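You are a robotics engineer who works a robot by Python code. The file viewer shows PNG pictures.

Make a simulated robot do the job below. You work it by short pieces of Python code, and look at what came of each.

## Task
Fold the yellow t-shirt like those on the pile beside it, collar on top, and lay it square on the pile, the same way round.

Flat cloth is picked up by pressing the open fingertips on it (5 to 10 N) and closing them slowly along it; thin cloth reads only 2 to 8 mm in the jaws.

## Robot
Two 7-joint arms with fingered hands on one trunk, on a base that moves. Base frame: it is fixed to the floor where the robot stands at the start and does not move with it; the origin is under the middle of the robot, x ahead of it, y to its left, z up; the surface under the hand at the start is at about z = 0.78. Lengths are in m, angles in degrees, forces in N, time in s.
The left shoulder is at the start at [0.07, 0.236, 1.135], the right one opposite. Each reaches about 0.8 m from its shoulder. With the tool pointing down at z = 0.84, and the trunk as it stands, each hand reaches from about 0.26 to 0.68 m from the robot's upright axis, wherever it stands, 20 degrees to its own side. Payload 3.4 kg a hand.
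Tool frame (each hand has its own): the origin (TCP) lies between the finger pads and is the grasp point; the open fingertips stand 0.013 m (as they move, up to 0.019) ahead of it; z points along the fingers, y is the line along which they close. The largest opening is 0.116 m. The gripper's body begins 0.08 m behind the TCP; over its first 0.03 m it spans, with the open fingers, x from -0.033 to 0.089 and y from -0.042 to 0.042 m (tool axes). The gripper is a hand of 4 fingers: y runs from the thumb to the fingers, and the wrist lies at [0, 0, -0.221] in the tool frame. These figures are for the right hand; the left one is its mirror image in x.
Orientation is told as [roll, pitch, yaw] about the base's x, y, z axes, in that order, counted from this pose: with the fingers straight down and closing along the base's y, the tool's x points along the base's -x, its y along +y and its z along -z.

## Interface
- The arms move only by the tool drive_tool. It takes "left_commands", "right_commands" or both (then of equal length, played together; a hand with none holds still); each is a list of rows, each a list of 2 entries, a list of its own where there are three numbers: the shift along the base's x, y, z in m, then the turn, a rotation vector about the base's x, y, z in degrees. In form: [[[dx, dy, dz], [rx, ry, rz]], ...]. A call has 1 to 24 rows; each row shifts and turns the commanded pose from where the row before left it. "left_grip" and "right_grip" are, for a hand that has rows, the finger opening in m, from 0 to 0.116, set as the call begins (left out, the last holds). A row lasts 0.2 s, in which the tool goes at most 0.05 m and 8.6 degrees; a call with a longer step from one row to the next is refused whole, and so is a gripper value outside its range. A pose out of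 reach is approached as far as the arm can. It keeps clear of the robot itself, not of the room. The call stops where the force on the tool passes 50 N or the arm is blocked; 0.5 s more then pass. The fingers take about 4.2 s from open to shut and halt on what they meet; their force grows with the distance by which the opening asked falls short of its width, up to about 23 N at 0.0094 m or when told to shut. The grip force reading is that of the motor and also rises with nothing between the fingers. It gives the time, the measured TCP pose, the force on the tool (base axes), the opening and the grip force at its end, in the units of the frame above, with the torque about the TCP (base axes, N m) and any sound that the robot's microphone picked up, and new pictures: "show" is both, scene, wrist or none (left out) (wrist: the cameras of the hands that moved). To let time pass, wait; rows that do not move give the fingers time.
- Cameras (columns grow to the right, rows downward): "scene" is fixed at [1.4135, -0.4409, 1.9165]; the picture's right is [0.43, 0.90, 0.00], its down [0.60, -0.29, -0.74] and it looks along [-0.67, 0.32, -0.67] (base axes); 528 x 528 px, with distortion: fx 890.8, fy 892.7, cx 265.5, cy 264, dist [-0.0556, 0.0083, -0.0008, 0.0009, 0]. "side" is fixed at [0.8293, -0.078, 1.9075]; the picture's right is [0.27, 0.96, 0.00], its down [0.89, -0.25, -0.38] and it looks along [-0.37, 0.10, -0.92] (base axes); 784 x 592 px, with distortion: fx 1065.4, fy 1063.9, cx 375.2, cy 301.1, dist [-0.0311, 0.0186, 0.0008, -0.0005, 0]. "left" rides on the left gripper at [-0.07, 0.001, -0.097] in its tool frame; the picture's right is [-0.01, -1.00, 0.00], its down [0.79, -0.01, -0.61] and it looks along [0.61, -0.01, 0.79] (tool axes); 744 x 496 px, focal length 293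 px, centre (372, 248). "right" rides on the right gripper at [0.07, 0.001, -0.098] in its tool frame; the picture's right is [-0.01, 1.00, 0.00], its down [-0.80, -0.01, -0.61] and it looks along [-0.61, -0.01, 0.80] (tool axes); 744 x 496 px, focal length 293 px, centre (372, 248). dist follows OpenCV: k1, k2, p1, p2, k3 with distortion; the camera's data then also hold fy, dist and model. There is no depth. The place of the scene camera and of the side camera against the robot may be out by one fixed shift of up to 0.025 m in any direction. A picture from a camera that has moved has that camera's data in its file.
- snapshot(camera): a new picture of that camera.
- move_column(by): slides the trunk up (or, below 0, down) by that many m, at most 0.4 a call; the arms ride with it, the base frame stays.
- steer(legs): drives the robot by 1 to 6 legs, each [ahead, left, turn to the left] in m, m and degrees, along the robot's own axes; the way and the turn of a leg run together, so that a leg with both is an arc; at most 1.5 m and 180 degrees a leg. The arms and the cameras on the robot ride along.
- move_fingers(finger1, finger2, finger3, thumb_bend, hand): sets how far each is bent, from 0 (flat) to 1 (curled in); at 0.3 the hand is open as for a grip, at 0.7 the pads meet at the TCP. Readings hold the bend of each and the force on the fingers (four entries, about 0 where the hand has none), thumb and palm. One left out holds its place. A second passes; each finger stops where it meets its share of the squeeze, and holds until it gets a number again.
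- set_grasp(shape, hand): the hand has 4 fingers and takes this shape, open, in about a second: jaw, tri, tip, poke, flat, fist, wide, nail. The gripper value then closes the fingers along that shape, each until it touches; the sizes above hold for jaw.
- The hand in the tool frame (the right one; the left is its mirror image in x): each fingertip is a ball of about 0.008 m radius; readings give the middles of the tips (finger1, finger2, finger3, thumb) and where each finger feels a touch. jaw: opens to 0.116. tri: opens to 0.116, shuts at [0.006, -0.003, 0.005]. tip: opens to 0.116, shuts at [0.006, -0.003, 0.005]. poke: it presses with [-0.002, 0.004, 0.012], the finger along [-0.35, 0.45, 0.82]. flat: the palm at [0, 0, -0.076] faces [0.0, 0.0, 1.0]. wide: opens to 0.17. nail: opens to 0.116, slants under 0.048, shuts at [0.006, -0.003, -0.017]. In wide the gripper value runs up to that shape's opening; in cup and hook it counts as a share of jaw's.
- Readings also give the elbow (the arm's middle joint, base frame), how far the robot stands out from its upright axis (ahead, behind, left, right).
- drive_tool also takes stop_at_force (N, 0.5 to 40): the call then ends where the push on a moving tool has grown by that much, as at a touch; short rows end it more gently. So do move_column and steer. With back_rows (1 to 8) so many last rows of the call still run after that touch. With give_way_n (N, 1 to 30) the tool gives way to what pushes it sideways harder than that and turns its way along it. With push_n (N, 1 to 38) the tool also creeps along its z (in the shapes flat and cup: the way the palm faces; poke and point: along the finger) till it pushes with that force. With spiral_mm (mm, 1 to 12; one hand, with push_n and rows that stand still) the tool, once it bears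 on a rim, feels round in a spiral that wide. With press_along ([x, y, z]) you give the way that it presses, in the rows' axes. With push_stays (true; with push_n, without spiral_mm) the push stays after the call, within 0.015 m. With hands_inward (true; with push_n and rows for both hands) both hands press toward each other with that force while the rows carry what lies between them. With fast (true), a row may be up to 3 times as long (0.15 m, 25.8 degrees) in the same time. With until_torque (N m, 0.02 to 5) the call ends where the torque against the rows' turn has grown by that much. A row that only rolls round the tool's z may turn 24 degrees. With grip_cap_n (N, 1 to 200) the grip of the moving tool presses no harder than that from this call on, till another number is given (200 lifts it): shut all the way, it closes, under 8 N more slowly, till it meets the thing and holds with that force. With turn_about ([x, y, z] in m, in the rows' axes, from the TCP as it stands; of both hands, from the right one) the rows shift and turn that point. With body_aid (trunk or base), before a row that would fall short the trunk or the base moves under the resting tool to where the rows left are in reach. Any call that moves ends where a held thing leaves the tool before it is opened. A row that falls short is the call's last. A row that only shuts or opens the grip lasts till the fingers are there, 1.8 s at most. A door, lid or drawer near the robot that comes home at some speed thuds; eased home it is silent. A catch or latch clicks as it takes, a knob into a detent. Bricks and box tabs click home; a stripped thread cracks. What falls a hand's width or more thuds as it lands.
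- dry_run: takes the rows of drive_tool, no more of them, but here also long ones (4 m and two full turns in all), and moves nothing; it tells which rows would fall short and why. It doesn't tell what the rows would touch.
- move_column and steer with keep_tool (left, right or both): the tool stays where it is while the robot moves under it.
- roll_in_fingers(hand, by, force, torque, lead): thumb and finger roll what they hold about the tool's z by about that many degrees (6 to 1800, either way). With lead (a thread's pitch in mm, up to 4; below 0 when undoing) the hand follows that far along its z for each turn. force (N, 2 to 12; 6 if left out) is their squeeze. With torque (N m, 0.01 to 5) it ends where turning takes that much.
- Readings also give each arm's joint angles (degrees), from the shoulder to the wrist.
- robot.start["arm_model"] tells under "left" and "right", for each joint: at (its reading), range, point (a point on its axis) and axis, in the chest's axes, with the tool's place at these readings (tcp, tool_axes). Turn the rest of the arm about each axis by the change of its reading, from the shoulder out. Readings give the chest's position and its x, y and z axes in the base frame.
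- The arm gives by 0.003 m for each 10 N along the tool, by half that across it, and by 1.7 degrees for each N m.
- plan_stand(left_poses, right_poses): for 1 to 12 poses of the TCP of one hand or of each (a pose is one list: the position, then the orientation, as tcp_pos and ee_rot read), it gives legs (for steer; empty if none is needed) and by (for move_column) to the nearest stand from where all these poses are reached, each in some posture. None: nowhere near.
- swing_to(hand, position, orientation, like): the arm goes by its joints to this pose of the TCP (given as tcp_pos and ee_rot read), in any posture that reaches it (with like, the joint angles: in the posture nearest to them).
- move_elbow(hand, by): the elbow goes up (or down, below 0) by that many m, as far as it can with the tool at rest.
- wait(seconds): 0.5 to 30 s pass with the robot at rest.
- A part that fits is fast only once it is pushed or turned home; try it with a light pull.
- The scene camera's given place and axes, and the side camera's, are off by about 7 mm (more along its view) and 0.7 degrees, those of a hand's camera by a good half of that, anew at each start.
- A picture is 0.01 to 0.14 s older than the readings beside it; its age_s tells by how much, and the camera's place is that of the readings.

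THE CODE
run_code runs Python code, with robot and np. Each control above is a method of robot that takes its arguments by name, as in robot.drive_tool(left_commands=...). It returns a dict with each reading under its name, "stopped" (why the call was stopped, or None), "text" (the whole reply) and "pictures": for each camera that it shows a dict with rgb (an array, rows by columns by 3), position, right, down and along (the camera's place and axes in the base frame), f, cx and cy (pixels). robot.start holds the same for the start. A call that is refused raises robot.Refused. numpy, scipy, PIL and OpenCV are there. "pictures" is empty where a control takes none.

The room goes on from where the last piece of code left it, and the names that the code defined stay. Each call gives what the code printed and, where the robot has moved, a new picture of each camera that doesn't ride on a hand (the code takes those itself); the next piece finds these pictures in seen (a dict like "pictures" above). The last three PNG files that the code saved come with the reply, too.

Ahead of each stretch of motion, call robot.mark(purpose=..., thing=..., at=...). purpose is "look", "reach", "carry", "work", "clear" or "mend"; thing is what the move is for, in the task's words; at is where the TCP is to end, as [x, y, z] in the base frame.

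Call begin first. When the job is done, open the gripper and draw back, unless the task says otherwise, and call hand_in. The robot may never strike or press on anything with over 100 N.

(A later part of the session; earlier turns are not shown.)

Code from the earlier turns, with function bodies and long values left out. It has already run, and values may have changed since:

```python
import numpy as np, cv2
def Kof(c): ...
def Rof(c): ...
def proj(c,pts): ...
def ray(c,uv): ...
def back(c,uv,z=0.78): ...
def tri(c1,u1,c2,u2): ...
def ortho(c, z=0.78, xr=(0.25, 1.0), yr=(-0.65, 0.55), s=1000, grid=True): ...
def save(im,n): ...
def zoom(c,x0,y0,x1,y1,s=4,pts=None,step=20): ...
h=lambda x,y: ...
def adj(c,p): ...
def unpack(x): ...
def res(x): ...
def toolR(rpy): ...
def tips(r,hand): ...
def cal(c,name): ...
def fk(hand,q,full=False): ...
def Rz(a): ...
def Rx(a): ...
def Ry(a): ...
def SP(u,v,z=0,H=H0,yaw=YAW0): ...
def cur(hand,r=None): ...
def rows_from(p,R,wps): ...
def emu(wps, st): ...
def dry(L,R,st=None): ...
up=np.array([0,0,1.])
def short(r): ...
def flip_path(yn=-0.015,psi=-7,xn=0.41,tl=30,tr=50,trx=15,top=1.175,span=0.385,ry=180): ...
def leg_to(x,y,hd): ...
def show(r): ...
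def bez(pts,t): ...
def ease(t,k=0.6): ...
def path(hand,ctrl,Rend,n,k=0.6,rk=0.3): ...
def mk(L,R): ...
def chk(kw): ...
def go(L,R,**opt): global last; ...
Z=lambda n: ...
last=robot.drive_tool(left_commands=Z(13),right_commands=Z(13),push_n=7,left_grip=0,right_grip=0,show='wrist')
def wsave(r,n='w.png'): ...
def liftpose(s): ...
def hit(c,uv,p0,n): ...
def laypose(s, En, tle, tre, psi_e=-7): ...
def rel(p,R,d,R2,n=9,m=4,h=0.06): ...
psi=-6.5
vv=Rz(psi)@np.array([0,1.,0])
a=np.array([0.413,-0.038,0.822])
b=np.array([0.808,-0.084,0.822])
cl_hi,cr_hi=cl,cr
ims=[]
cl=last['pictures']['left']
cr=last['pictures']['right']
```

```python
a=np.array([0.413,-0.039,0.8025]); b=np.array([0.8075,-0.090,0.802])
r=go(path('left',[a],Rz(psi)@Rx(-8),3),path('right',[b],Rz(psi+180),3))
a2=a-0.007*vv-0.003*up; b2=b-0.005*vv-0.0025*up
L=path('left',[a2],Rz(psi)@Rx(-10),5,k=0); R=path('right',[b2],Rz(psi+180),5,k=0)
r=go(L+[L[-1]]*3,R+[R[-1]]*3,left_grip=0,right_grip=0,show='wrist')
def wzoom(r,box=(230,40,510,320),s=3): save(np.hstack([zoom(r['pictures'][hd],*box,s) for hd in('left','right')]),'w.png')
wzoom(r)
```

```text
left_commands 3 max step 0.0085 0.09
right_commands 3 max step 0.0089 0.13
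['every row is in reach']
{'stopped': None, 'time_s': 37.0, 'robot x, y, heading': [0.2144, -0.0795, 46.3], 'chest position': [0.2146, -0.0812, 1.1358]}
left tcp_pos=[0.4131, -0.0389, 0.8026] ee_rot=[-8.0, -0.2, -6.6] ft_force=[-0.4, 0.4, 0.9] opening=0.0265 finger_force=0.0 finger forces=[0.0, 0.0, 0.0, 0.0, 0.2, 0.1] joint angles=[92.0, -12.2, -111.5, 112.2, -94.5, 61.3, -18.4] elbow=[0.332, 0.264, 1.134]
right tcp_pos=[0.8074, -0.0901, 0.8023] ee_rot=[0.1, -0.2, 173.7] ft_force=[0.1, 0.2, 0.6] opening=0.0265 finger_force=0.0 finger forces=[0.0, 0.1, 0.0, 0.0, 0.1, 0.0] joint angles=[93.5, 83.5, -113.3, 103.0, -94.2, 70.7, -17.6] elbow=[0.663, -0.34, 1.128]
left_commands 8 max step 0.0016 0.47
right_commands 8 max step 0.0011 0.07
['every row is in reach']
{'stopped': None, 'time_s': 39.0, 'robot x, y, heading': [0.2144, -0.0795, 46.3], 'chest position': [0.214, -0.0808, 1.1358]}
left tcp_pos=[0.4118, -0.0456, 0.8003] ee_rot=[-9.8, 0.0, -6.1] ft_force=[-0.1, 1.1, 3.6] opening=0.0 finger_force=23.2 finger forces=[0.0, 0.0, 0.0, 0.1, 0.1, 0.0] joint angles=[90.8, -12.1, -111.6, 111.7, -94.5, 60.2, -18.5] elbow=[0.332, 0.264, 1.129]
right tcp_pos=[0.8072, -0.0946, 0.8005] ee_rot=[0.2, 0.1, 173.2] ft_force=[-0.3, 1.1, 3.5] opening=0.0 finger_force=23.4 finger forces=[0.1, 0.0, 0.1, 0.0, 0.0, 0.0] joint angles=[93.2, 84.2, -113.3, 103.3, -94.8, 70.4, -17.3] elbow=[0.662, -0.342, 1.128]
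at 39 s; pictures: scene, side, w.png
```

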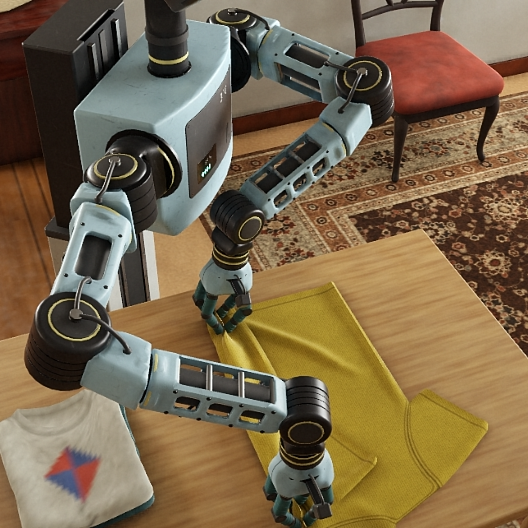

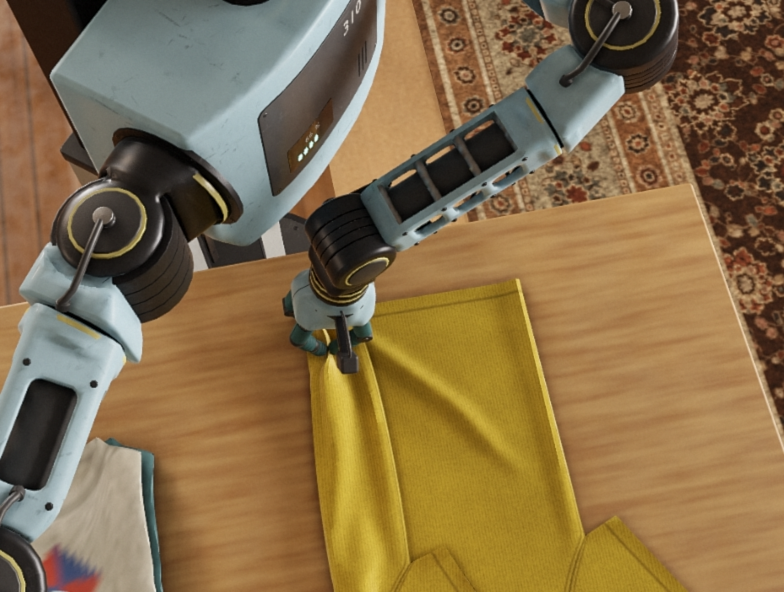

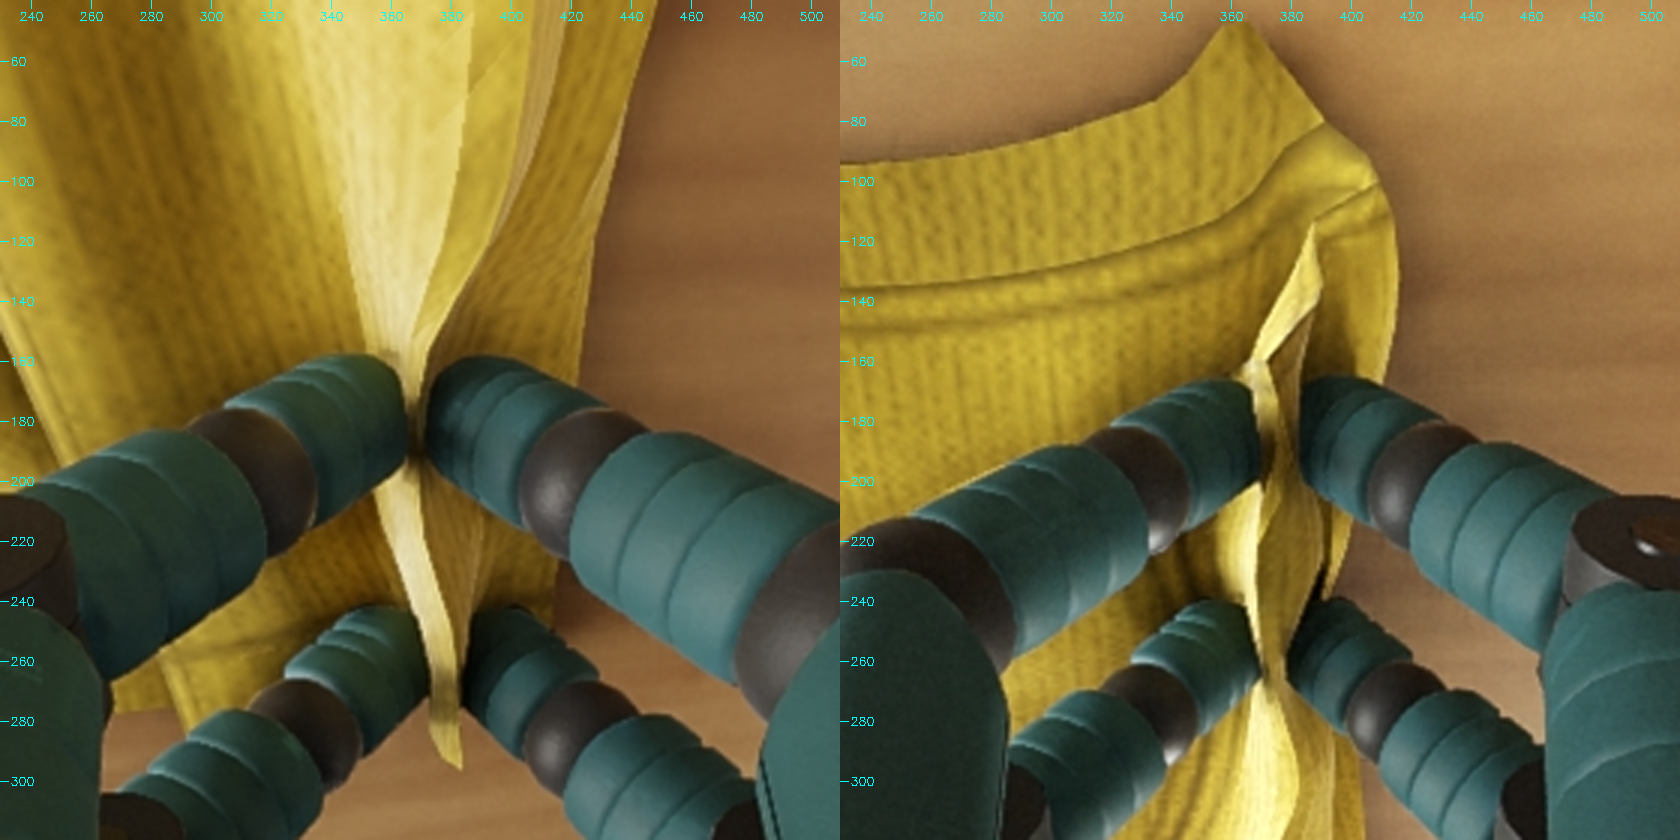

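```python
pn,Rn=cur('left'); pf,Rf=cur('right')
a3=pn-0.018*vv+0.032*up; b3=pf-0.018*vv+0.032*up
r=go(path('left',[pn+0.025*up,a3],Rz(psi)@Rx(-15),6),path('right',[pf+0.025*up,b3],Rz(psi)@Rx(5)@Rz(180),6),show='wrist')
wzoom(r,(130,0,530,320),2)
```

```text
left_commands 6 max step 0.0084 1.0
right_commands 6 max step 0.0084 1.0
['every row is in reach']
{'stopped': None, 'time_s': 40.9, 'robot x, y, heading': [0.2144, -0.0795, 46.3], 'chest position': [0.2145, -0.0812, 1.1358]}
left tcp_pos=[0.41, -0.0634, 0.8314] ee_rot=[-15.4, 0.0, -6.5] ft_force=[0.7, 0.3, -0.5] opening=0.0 finger_force=22.5 finger forces=[0.0, 0.0, 0.0, 0.0, 0.1, 0.0] joint angles=[90.8, -9.5, -106.8, 113.9, -90.9, 59.7, -20.6] elbow=[0.326, 0.274, 1.131]
right tcp_pos=[0.8048, -0.1122, 0.8312] ee_rot=[-5.0, 0.1, 173.3] ft_force=[0.3, 0.9, -0.2] opening=0.0 finger_force=23.3 finger forces=[0.1, 0.0, 0.1, 0.0, 0.0, 0.0] joint angles=[95.3, 93.6, -109.7, 108.7, -93.3, 71.7, -22.0] elbow=[0.635, -0.378, 1.127]
at 41 s; pictures: scene, side, w.png
```

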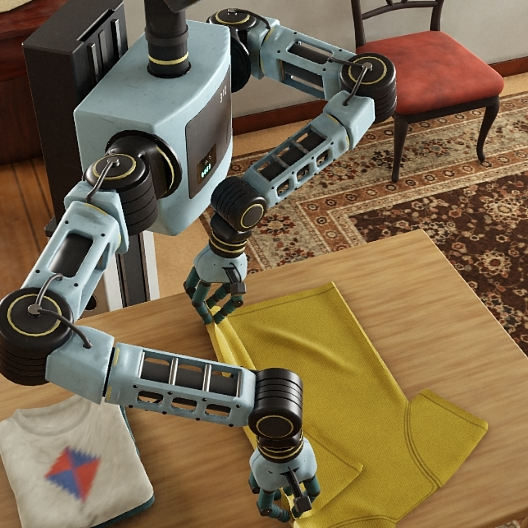

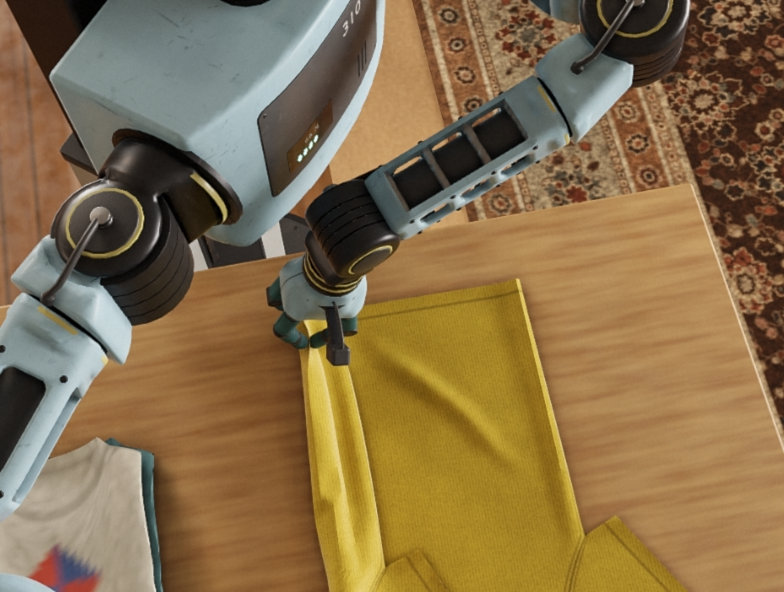

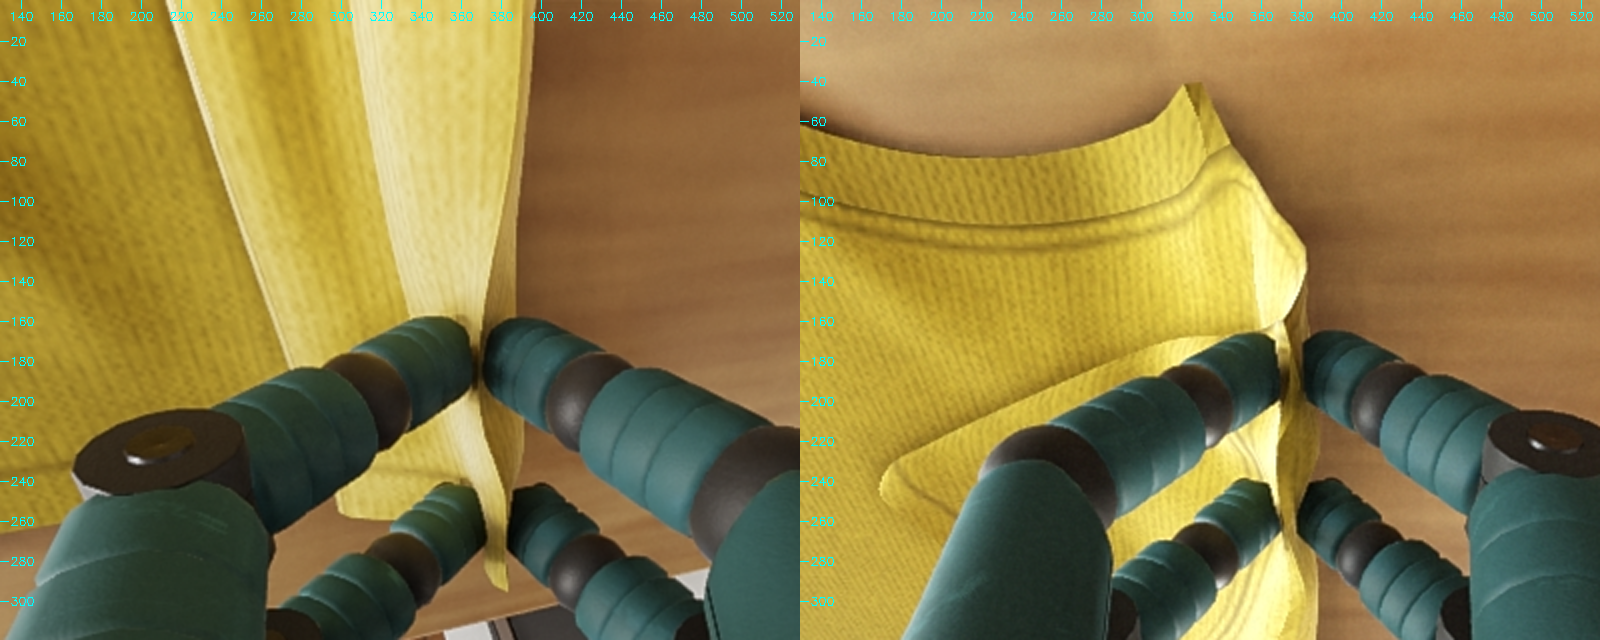

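```python
pn,Rn=cur('left'); pf,Rf=cur('right')
a4=np.array([0.407,-0.091,0.804]); b4=np.array([0.802,-0.132,0.804])
L=path('left',[a4-0.012*vv+0.022*up,a4-0.014*vv+0.004*up,a4],Rz(psi)@Rx(-22),8)
R=path('right',[b4-0.012*vv+0.022*up,b4-0.014*vv+0.004*up,b4],Rz(psi)@Rx(-8)@Rz(180),8)
r=go(L,R,show='wrist')
wzoom(r,(130,0,530,320),2)
def maps(z=0.786,xr=(0.33,0.92),yr=(-0.18,0.31),s=1500,wr=True):
    kw=dict(z=z,xr=xr,yr=yr,s=s)
    S=cal(robot.snapshot('scene')['pictures']['scene'],'scene'); D=cal(robot.snapshot('side')['pictures']['side'],'side')
    save(np.hstack([ortho(S,**kw),ortho(D,**kw)]),'a.png')
    if wr:
        cl=robot.snapshot('left')['pictures']['left']; cr=robot.snapshot('right')['pictures']['right']
        save(np.hstack([ortho(cr,**kw),ortho(cl,**kw)]),'b.png')
        return S,D,cl,cr
    return S,D
S,D,cl,cr=maps()
```

```text
left_commands 8 max step 0.0108 0.96
right_commands 8 max step 0.0089 1.88
['every row is in reach']
{'stopped': None, 'time_s': 44.7, 'robot x, y, heading': [0.2144, -0.0795, 46.3], 'chest position': [0.2145, -0.0811, 1.1358]}
left tcp_pos=[0.4067, -0.0912, 0.8041] ee_rot=[-21.8, -0.1, -6.6] ft_force=[-0.9, -1.2, 0.6] opening=0.0 finger_force=22.8 finger forces=[0.0, 0.1, 0.0, 0.0, 0.1, 0.1] joint angles=[85.0, -10.8, -110.8, 111.0, -94.0, 52.9, -22.0] elbow=[0.327, 0.268, 1.103]
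right tcp_pos=[0.8022, -0.133, 0.8038] ee_rot=[7.7, 0.0, 173.5] ft_force=[-0.3, -0.4, 1.3] opening=0.0 finger_force=23.2 finger forces=[0.1, 0.1, 0.1, 0.0, 0.0, 0.1] joint angles=[91.5, 86.3, -111.2, 104.5, -97.7, 78.2, -17.7] elbow=[0.656, -0.351, 1.127]
Traceback (most recent call last):
  File "code33", line 17, in <module>
    S,D,cl,cr=maps()
              ~~~~^^
  File "code33", line 10, in maps
    S=cal(robot.snapshot('scene')['pictures']['scene'],'scene'); D=cal(robot.snapshot('side')['pictures']['side'],'side')
          ~~~~~~~~~~~~~~^^^^^^^^^
TypeError: Robot.__getattr__.<locals>.call() takes 0 positional arguments but 1 was given
at 45 s; pictures: scene, side, w.png
```

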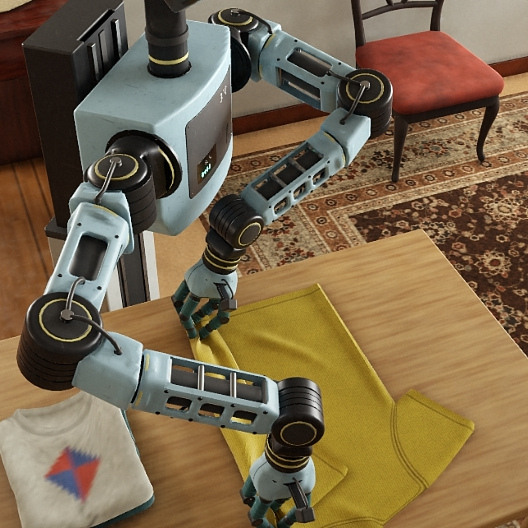

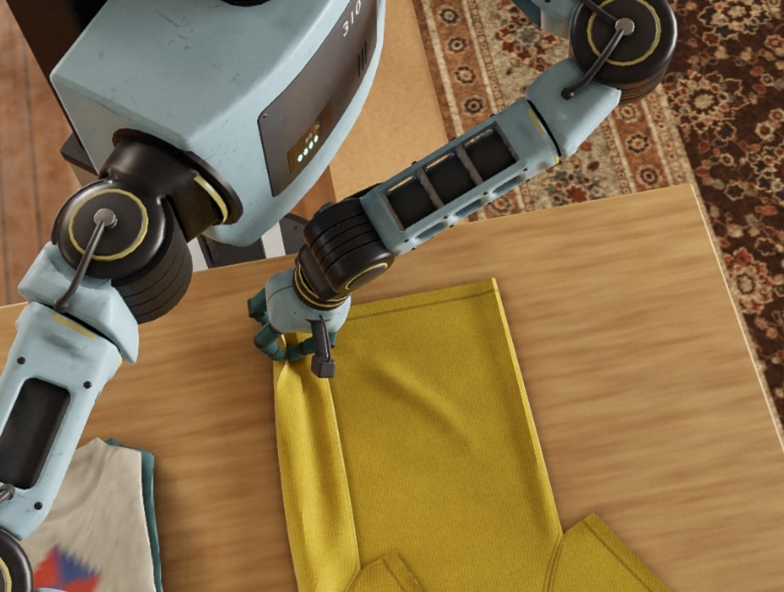

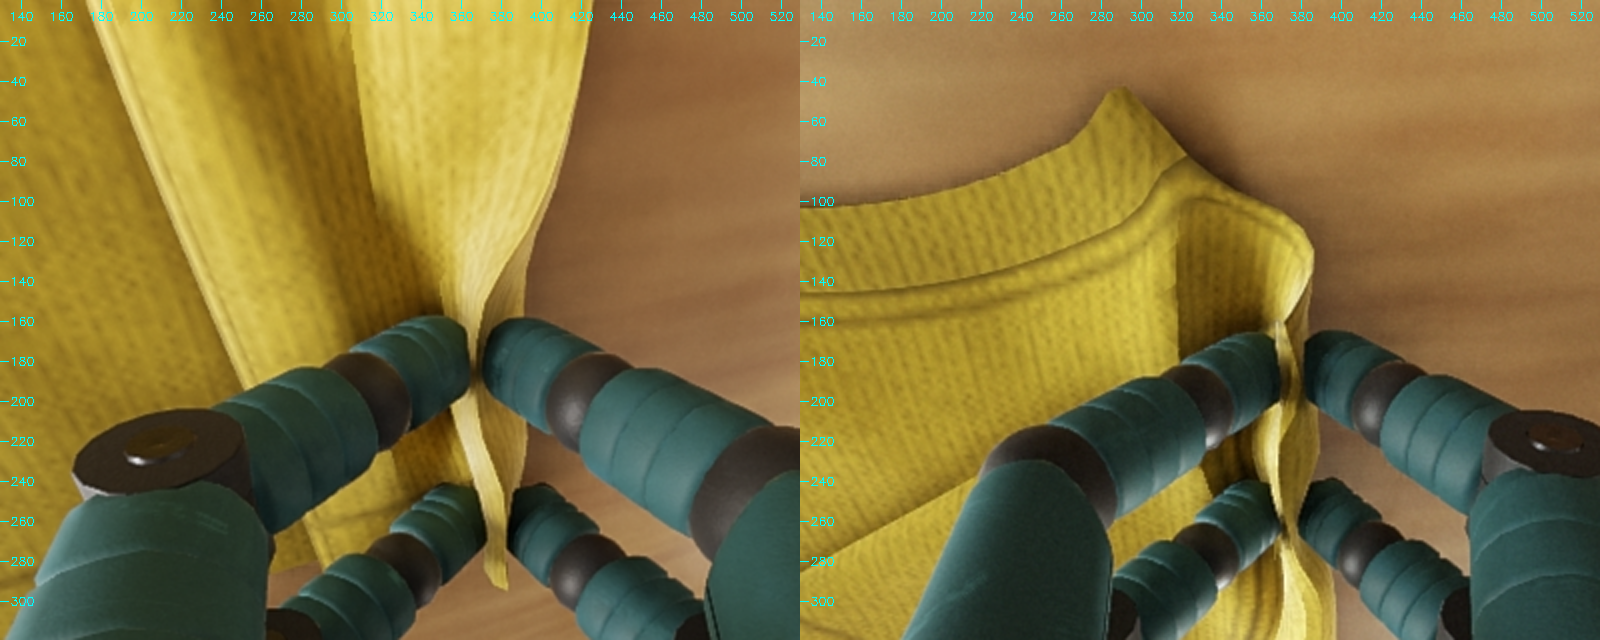

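```python
def snap(n): return cal(robot.snapshot(camera=n)['pictures'][n],n)
def maps(z=0.786,xr=(0.33,0.92),yr=(-0.18,0.31),s=1500,wr=True):
    kw=dict(z=z,xr=xr,yr=yr,s=s)
    S=snap('scene'); D=snap('side')
    save(np.hstack([ortho(S,**kw),ortho(D,**kw)]),'a.png')
    cl=snap('left'); cr=snap('right')
    if wr: save(np.hstack([ortho(cr,**kw),ortho(cl,**kw)]),'b.png')
    return S,D,cl,cr
S,D,cl,cr=maps()
```

```text
at 45 s; pictures: a.png, b.png
```

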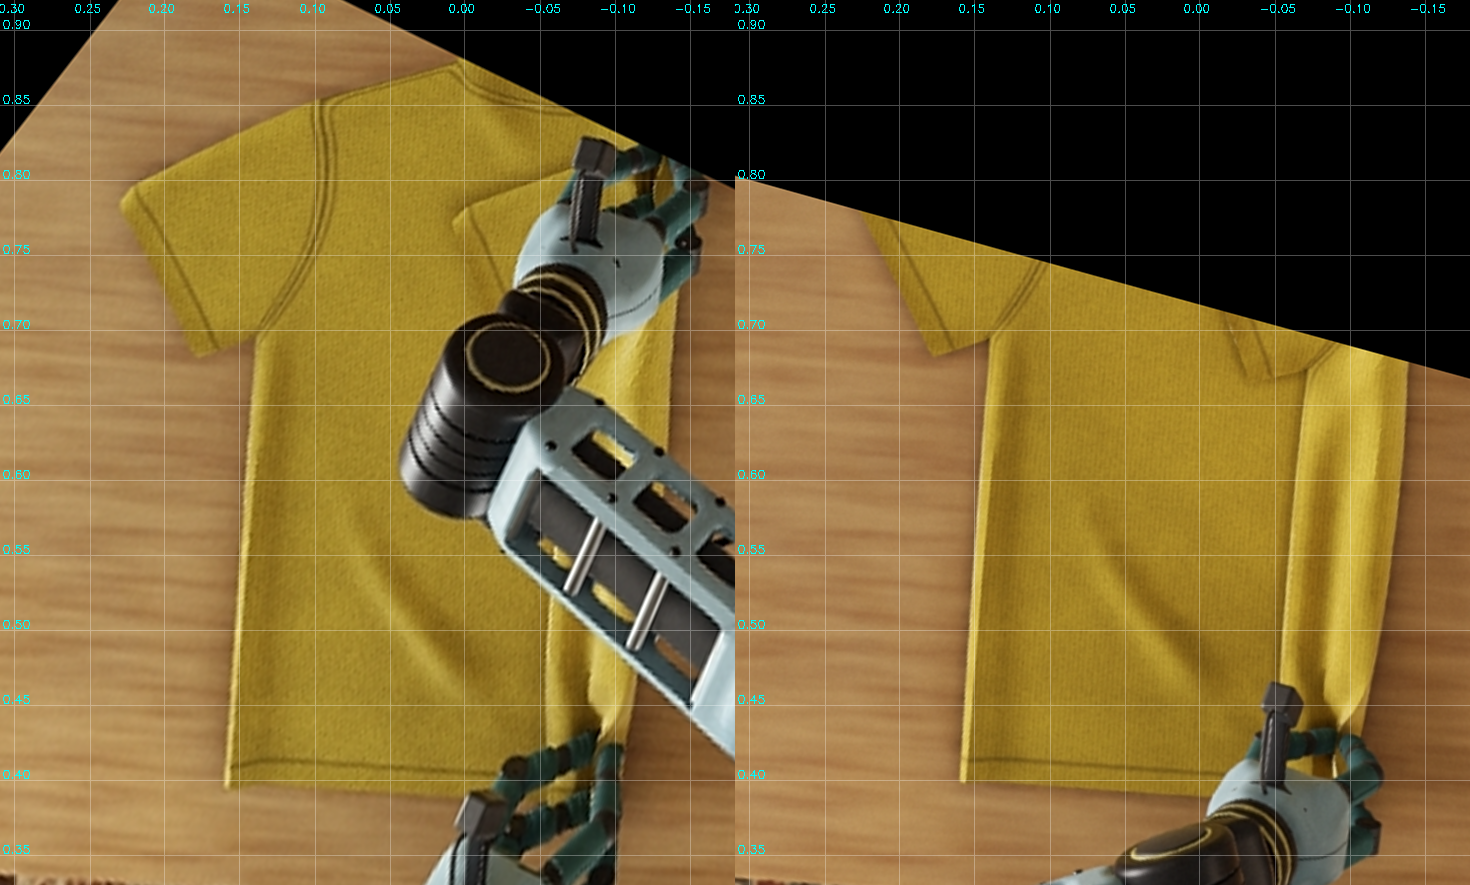

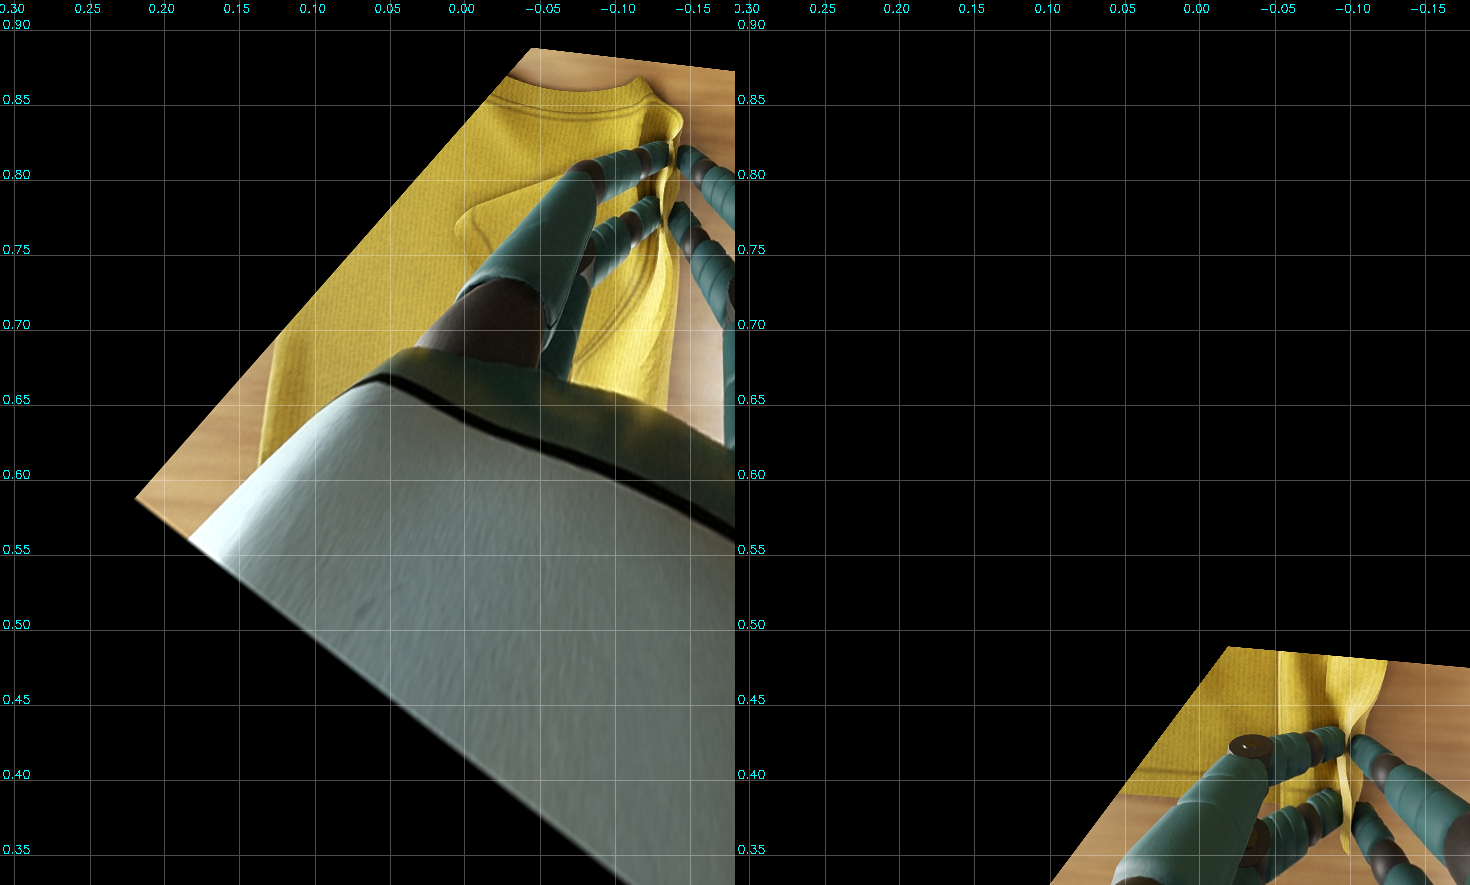

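```python
psi=-4; uu=Rz(psi)@np.array([1.,0,0]); vv=Rz(psi)@np.array([0,1.,0])
pn,Rn=cur('left'); pf,Rf=cur('right')
n=6
L=[(pn-vv*0.018*i/n+up*0.011*i/n,Rz(-6.5)@Rx(-22-5*i/n)) for i in range(1,n+1)]
R=[(pf-vv*0.020*i/n+up*0.004*i/n,Rz(-6.5)@Rx(-8+8*i/n)@Rz(180)) for i in range(1,n+1)]
q,w=L[-1][0],R[-1][0]; m=6
for i in range(1,m+1):
    s=ease(i/m)
    L.append((bez([q,q+0.05*up,q+0.06*up+0.05*vv],s),Rz(-6.5+2.5*s)@Rx(-27+14*s)))
    R.append((bez([w,w+0.05*up,w+0.07*up+0.05*vv],s),Rz(180-6.5+2.5*s)))
robot.mark(purpose='clear',thing='yellow t-shirt',at=[float(x) for x in R[-1][0]])
r=go(L,R,left_grip=0.032,right_grip=0.032)
S,D,cl,cr=maps()
```

```text
left_commands 12 max step 0.0172 3.08
right_commands 12 max step 0.0191 1.33
["left hand would fall short: row 9 (row 9: the arm would meet the robot's body; short by 0.013 m and 2.0 degrees; the last pose is in reach with the trunk moved by 0.05 m; with body_aid the robot looks for a place from which the rows are in reach)"]
Traceback (most recent call last):
  File "code35", line 13, in <module>
    r=go(L,R,left_grip=0.032,right_grip=0.032)
  File "code12", line 23, in go
    assert chk(kw)
           ~~~^^^^
AssertionError
at 45 s; pictures: scene, side
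```

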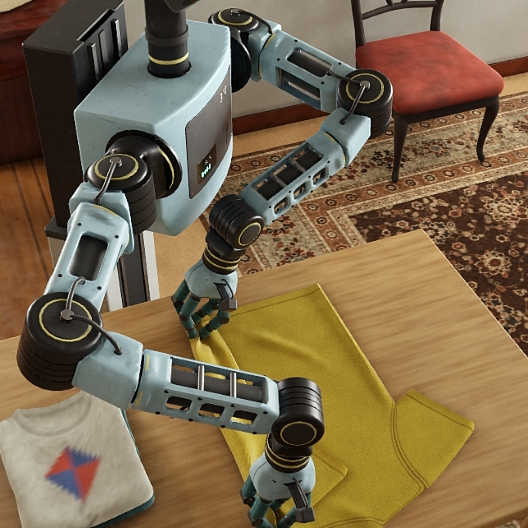

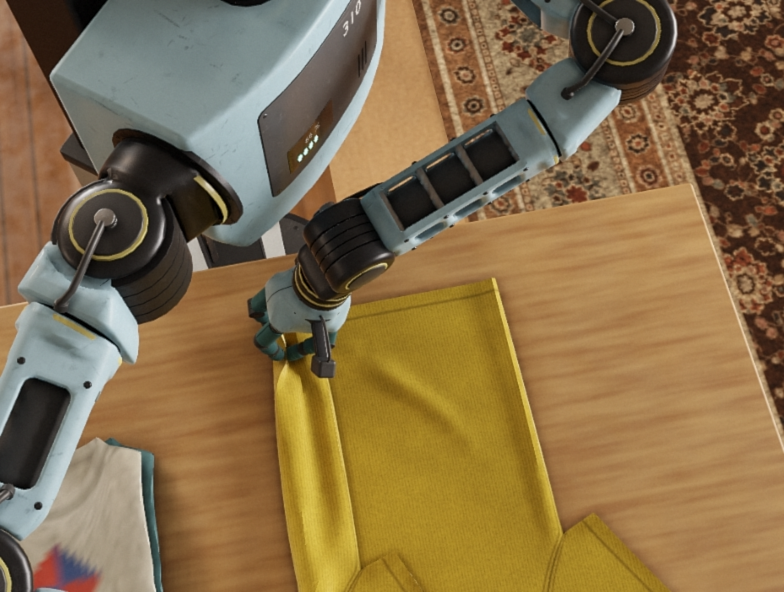

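```python
L=L[:6];R=R[:6]
for i in range(1,m+1):
    s=ease(i/m)
    L.append((bez([q,q+0.05*up+0.01*vv,q+0.06*up+0.08*vv],s),Rz(-6.5+2.5*s)@Rx(-27+12*s**2.5)))
    R.append((bez([w,w+0.05*up,w+0.07*up+0.08*vv],s),Rz(180-6.5+2.5*s)))
r=go(L,R,left_grip=0.032,right_grip=0.032)
S,D,cl,cr=maps()
```

```text
left_commands 12 max step 0.023 3.85
right_commands 12 max step 0.0252 1.33
['every row is in reach']
{'stopped': None, 'time_s': 47.6, 'robot x, y, heading': [0.2144, -0.0795, 46.3], 'chest position': [0.2145, -0.081, 1.1358]}
left tcp_pos=[0.4111, -0.0298, 0.8745] ee_rot=[-15.2, 0.1, -4.1] ft_force=[0.2, -0.6, -0.2] opening=0.0335 finger_force=0.1 finger forces=[0.1, 0.0, 0.1, 0.0, 0.1, 0.0] joint angles=[95.1, -1.4, -101.2, 119.1, -85.3, 63.4, -22.0] elbow=[0.304, 0.305, 1.154]
right tcp_pos=[0.8065, -0.0727, 0.8787] ee_rot=[0.2, 0.0, 176.1] ft_force=[0.5, -0.4, 0.1] opening=0.0324 finger_force=0.1 finger forces=[0.0, 0.0, 0.0, 0.1, 0.0, 0.1] joint angles=[95.2, 84.0, -101.4, 105.7, -91.4, 83.9, -18.3] elbow=[0.663, -0.341, 1.135]
at 48 s; pictures: scene, side, a.png, b.png
```

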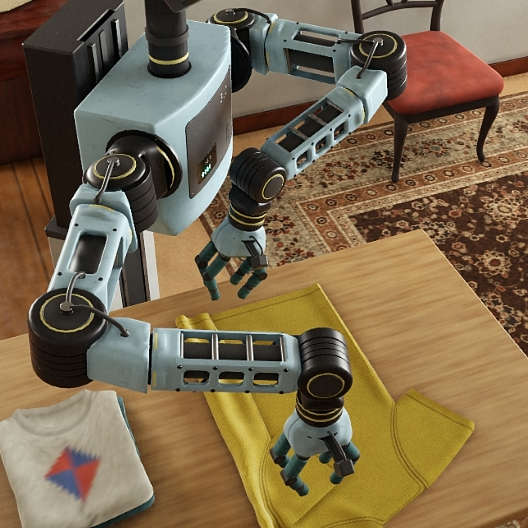

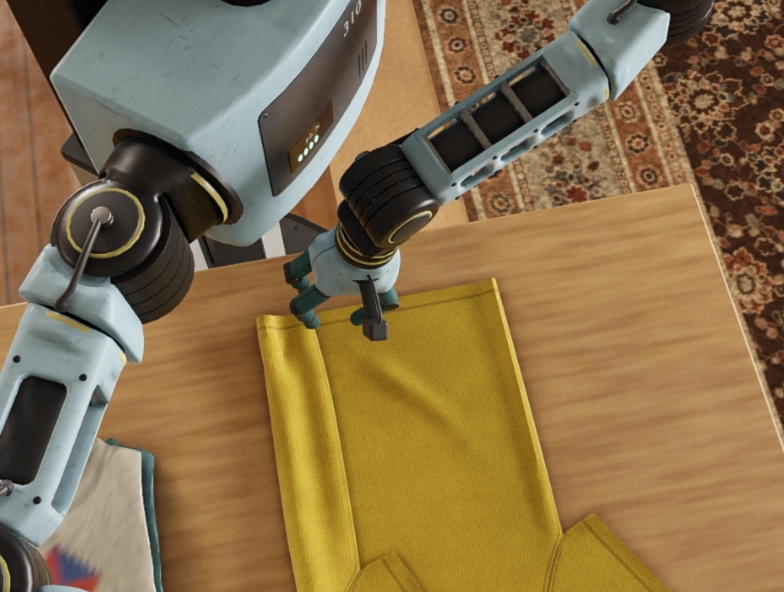

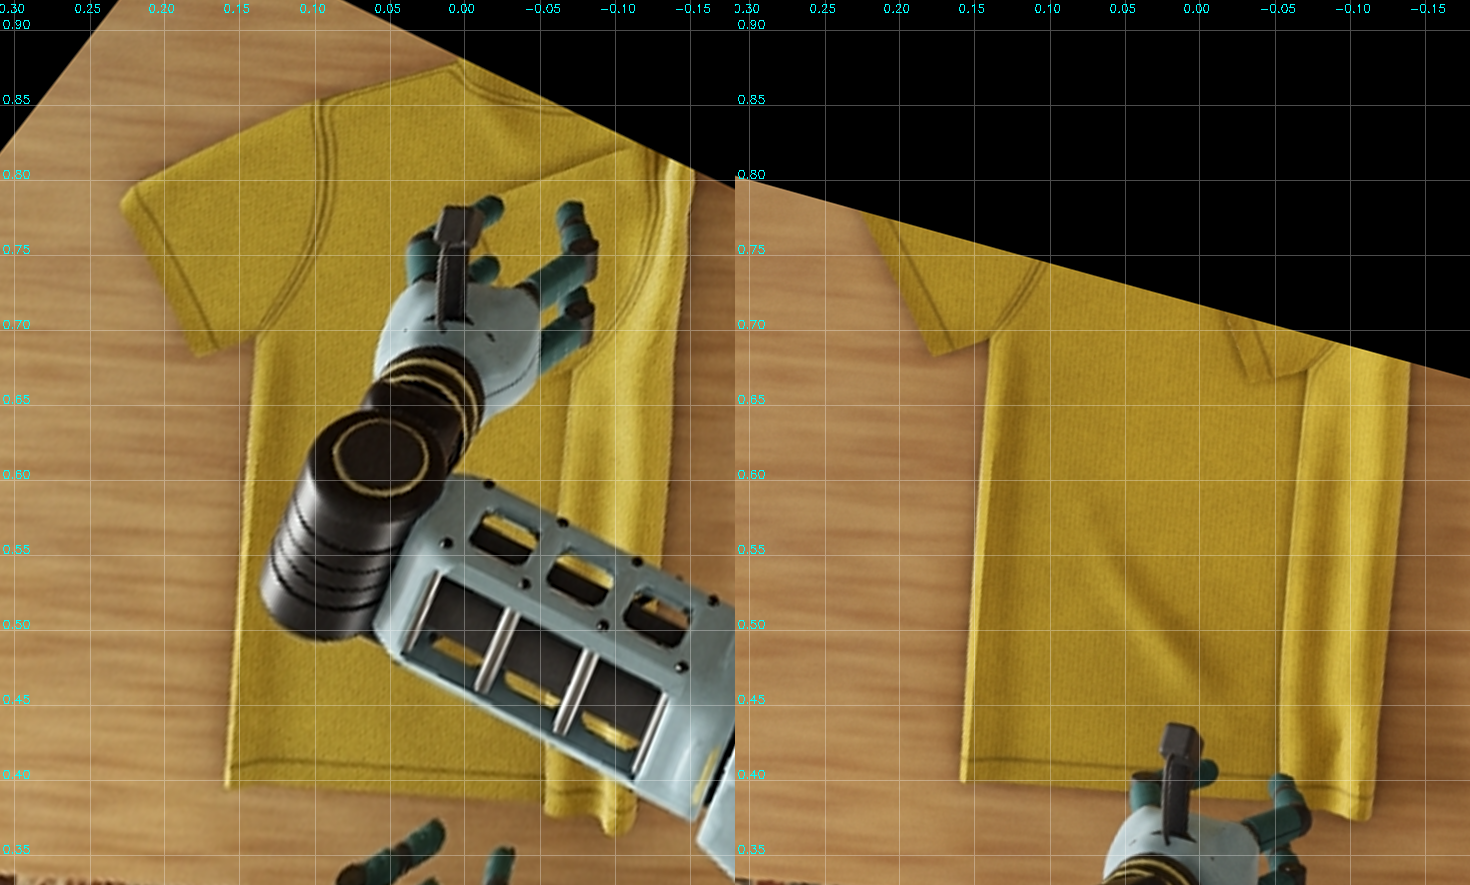

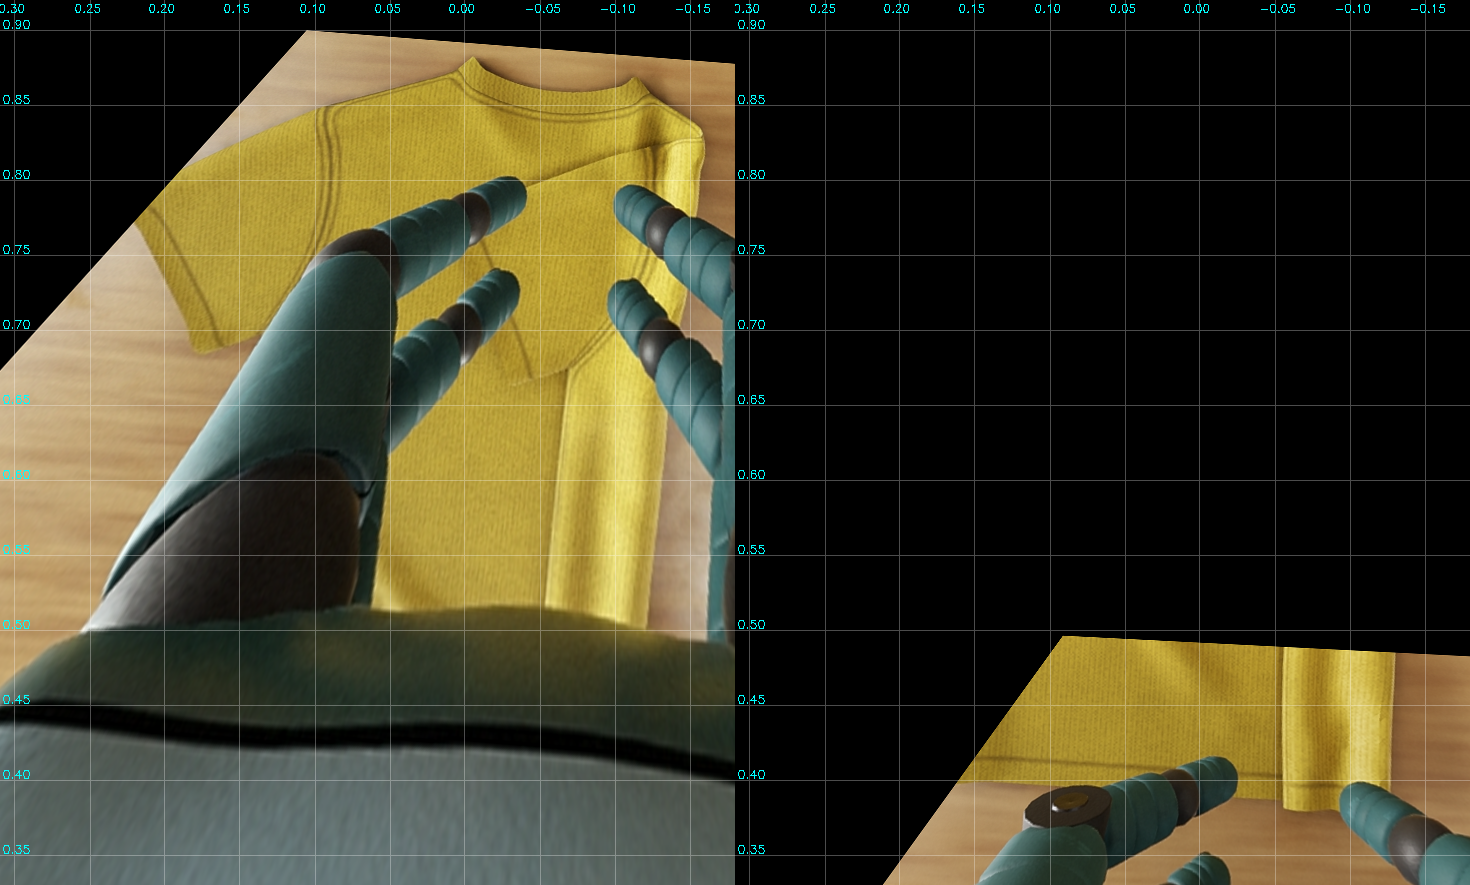

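```python
H1=np.array([0.385,-0.0235,0]);psi=-4.1; uu=Rz(psi)@np.array([1.,0,0]); vv=Rz(psi)@np.array([0,1.,0])
def Q(u,v,z): return H1+u*uu+v*vv+z*up
a=Q(0.030,0.152,0.806); b=Q(0.365,0.231,0.806); print(a,b)
robot.mark(purpose='reach',thing='yellow t-shirt (second side)',at=[float(x) for x in b])
pn,Rn=cur('left'); pf,Rf=cur('right')
r=go(path('left',[a+0.07*up,a],Rz(psi),10),path('right',[b+0.08*up,b],Rz(psi+180),10),show='wrist')
ims=[]
for hd in('left','right'):
    c=last['pictures'][hd]; T=tips(last,hd); T0=T.copy(); T0[:,2]=0.783
    ims.append(zoom(c,200,60,500,340,3,np.vstack([proj(c,T0)])))
save(np.hstack(ims),'w.png')
```

```text
[0.42579084 0.12596608 0.806     ] [0.7655818  0.18081225 0.806     ]
left_commands 10 max step 0.0273 1.77
right_commands 10 max step 0.0444 0.03
['every row is in reach']
{'stopped': None, 'time_s': 50.2, 'robot x, y, heading': [0.2144, -0.0795, 46.3], 'chest position': [0.2144, -0.0792, 1.1353]}
left tcp_pos=[0.4256, 0.1262, 0.8066] ee_rot=[0.1, 0.1, -4.1] ft_force=[-0.8, 0.0, 0.9] opening=0.0335 finger_force=0.1 finger forces=[0.1, 0.1, 0.0, 0.1, 0.0, 0.0] joint angles=[95.9, 11.4, -114.5, 117.3, -95.8, 66.8, -34.3] elbow=[0.259, 0.35, 1.152]
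right tcp_pos=[0.7659, 0.1813, 0.8058] ee_rot=[0.0, -0.1, 176.1] ft_force=[0.1, 0.2, 0.1] opening=0.0324 finger_force=0.1 finger forces=[0.0, 0.0, 0.1, 0.0, 0.1, 0.0] joint angles=[86.3, 32.5, -104.4, 67.4, -86.6, 73.6, -5.2] elbow=[0.689, -0.104, 1.113]
at 50 s; pictures: scene, side, w.png
```

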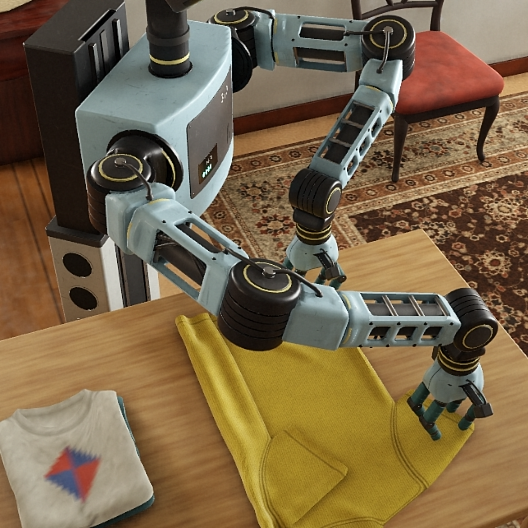

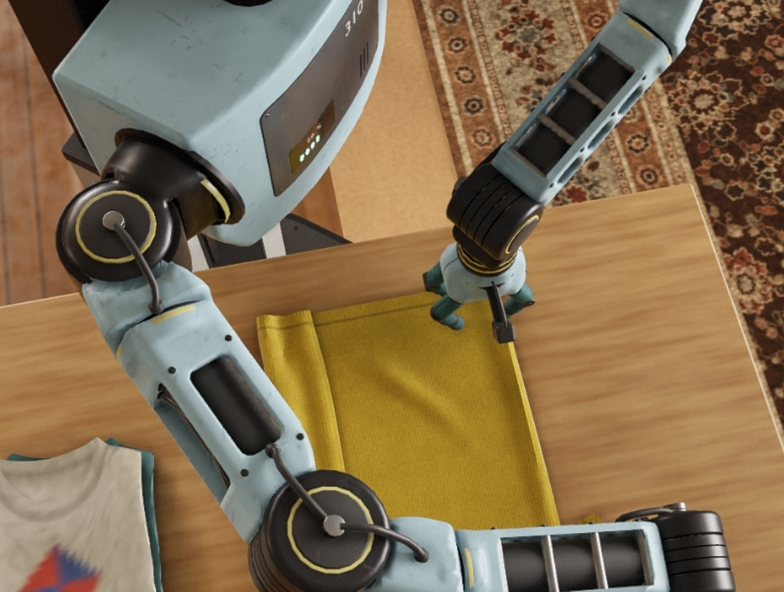

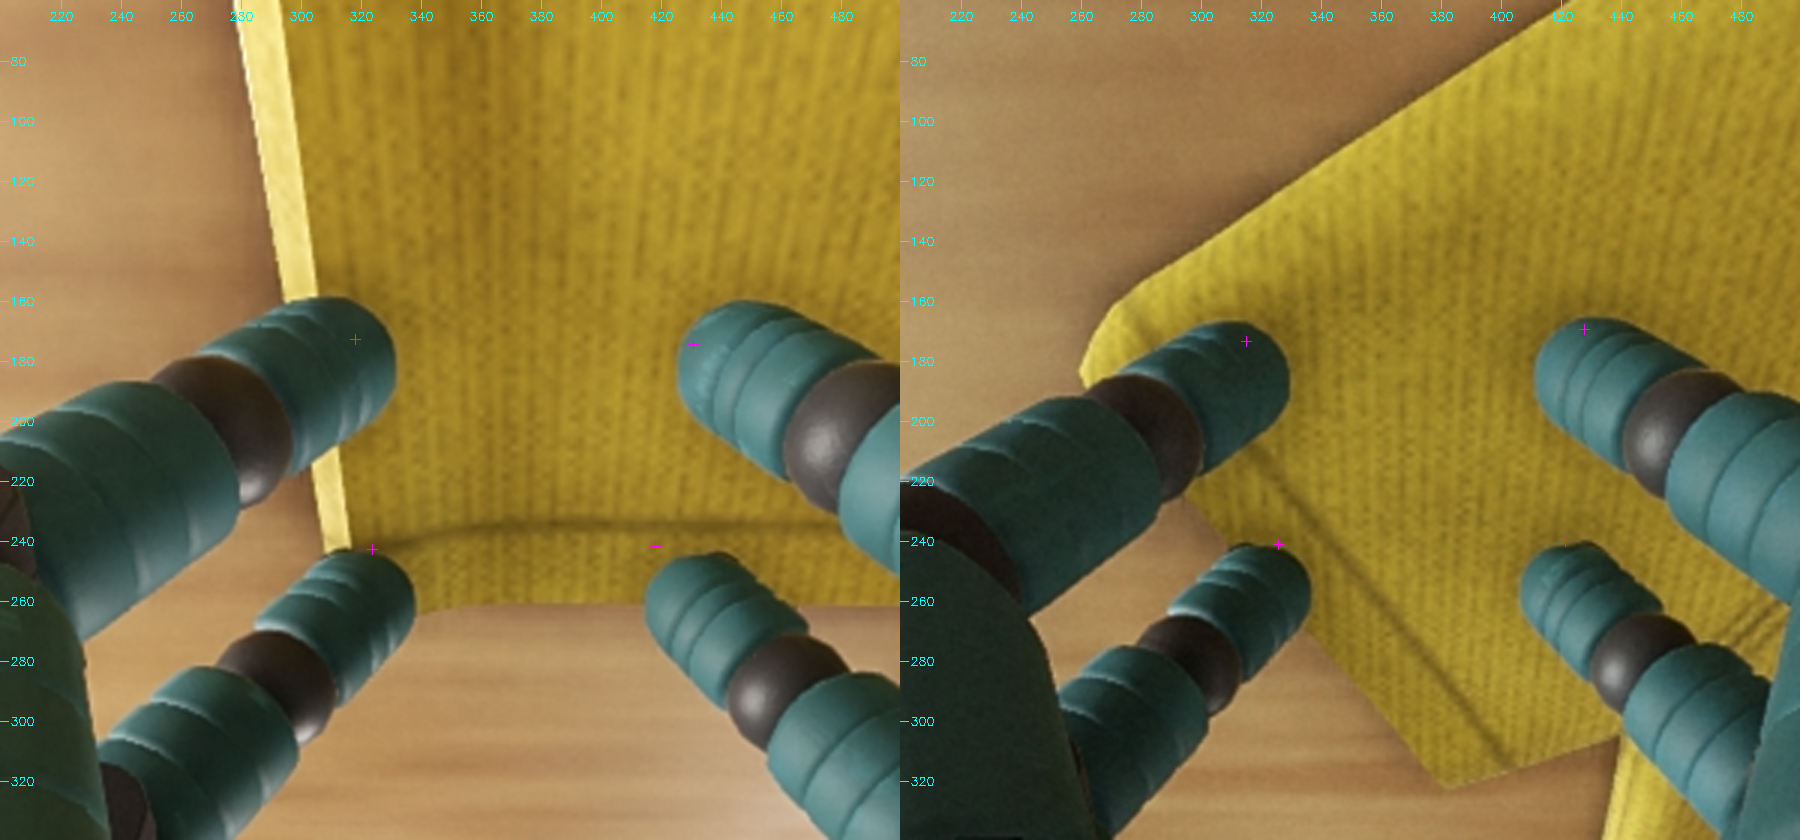

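```python
dn=[[[0,0,-0.004],[0,0,0]],[[0,0,-0.003],[0,0,0]]]
last=robot.drive_tool(left_commands=dn+Z(3),right_commands=dn+Z(3),push_n=7); show(last)
last=robot.drive_tool(left_commands=Z(5),right_commands=Z(5),push_n=7,left_grip=0,right_grip=0,show='wrist'); show(last)
wzoom(last)
S,D,cl,cr=maps(wr=False)
```

```text
{'stopped': None, 'time_s': 51.9, 'robot x, y, heading': [0.2144, -0.0795, 46.3], 'chest position': [0.2129, -0.0804, 1.1354]}
left tcp_pos=[0.4252, 0.126, 0.7949] ee_rot=[0.0, 0.0, -4.1] ft_force=[-1.0, -0.6, 10.9] opening=0.0328 finger_force=0.0 finger forces=[0.1, 0.1, 0.0, 0.0, 0.0, 0.0] joint angles=[94.5, 11.0, -115.7, 116.2, -97.4, 65.8, -34.4] elbow=[0.26, 0.349, 1.145]
right tcp_pos=[0.7652, 0.1815, 0.7953] ee_rot=[-0.2, 0.1, 176.1] ft_force=[1.1, 0.1, 7.8] opening=0.0324 finger_force=0.1 finger forces=[0.0, 0.1, 0.0, 0.1, 0.1, 0.0] joint angles=[85.0, 31.7, -104.5, 66.0, -87.0, 72.4, -5.7] elbow=[0.687, -0.101, 1.107]
{'stopped': None, 'time_s': 55.2, 'robot x, y, heading': [0.2144, -0.0795, 46.3], 'chest position': [0.2131, -0.0801, 1.1354]}
left tcp_pos=[0.4255, 0.126, 0.7962] ee_rot=[0.1, 0.1, -4.2] ft_force=[0.0, -0.2, 7.1] opening=0.0 finger_force=23.0 finger forces=[0.0, 0.0, 0.1, 0.1, 0.1, 0.0] joint angles=[94.7, 10.9, -115.5, 116.2, -97.2, 66.0, -34.4] elbow=[0.261, 0.348, 1.145]
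right tcp_pos=[0.7654, 0.1812, 0.7954] ee_rot=[-0.1, -0.1, 176.1] ft_force=[-0.2, -0.6, 6.7] opening=0.0008 finger_force=22.7 finger forces=[0.0, 0.0, 0.0, 0.0, 0.1, 0.0] joint angles=[85.0, 31.8, -104.5, 66.0, -86.9, 72.5, -5.8] elbow=[0.687, -0.101, 1.107]
at 59 s; pictures: scene, side, w.png, a.png
```

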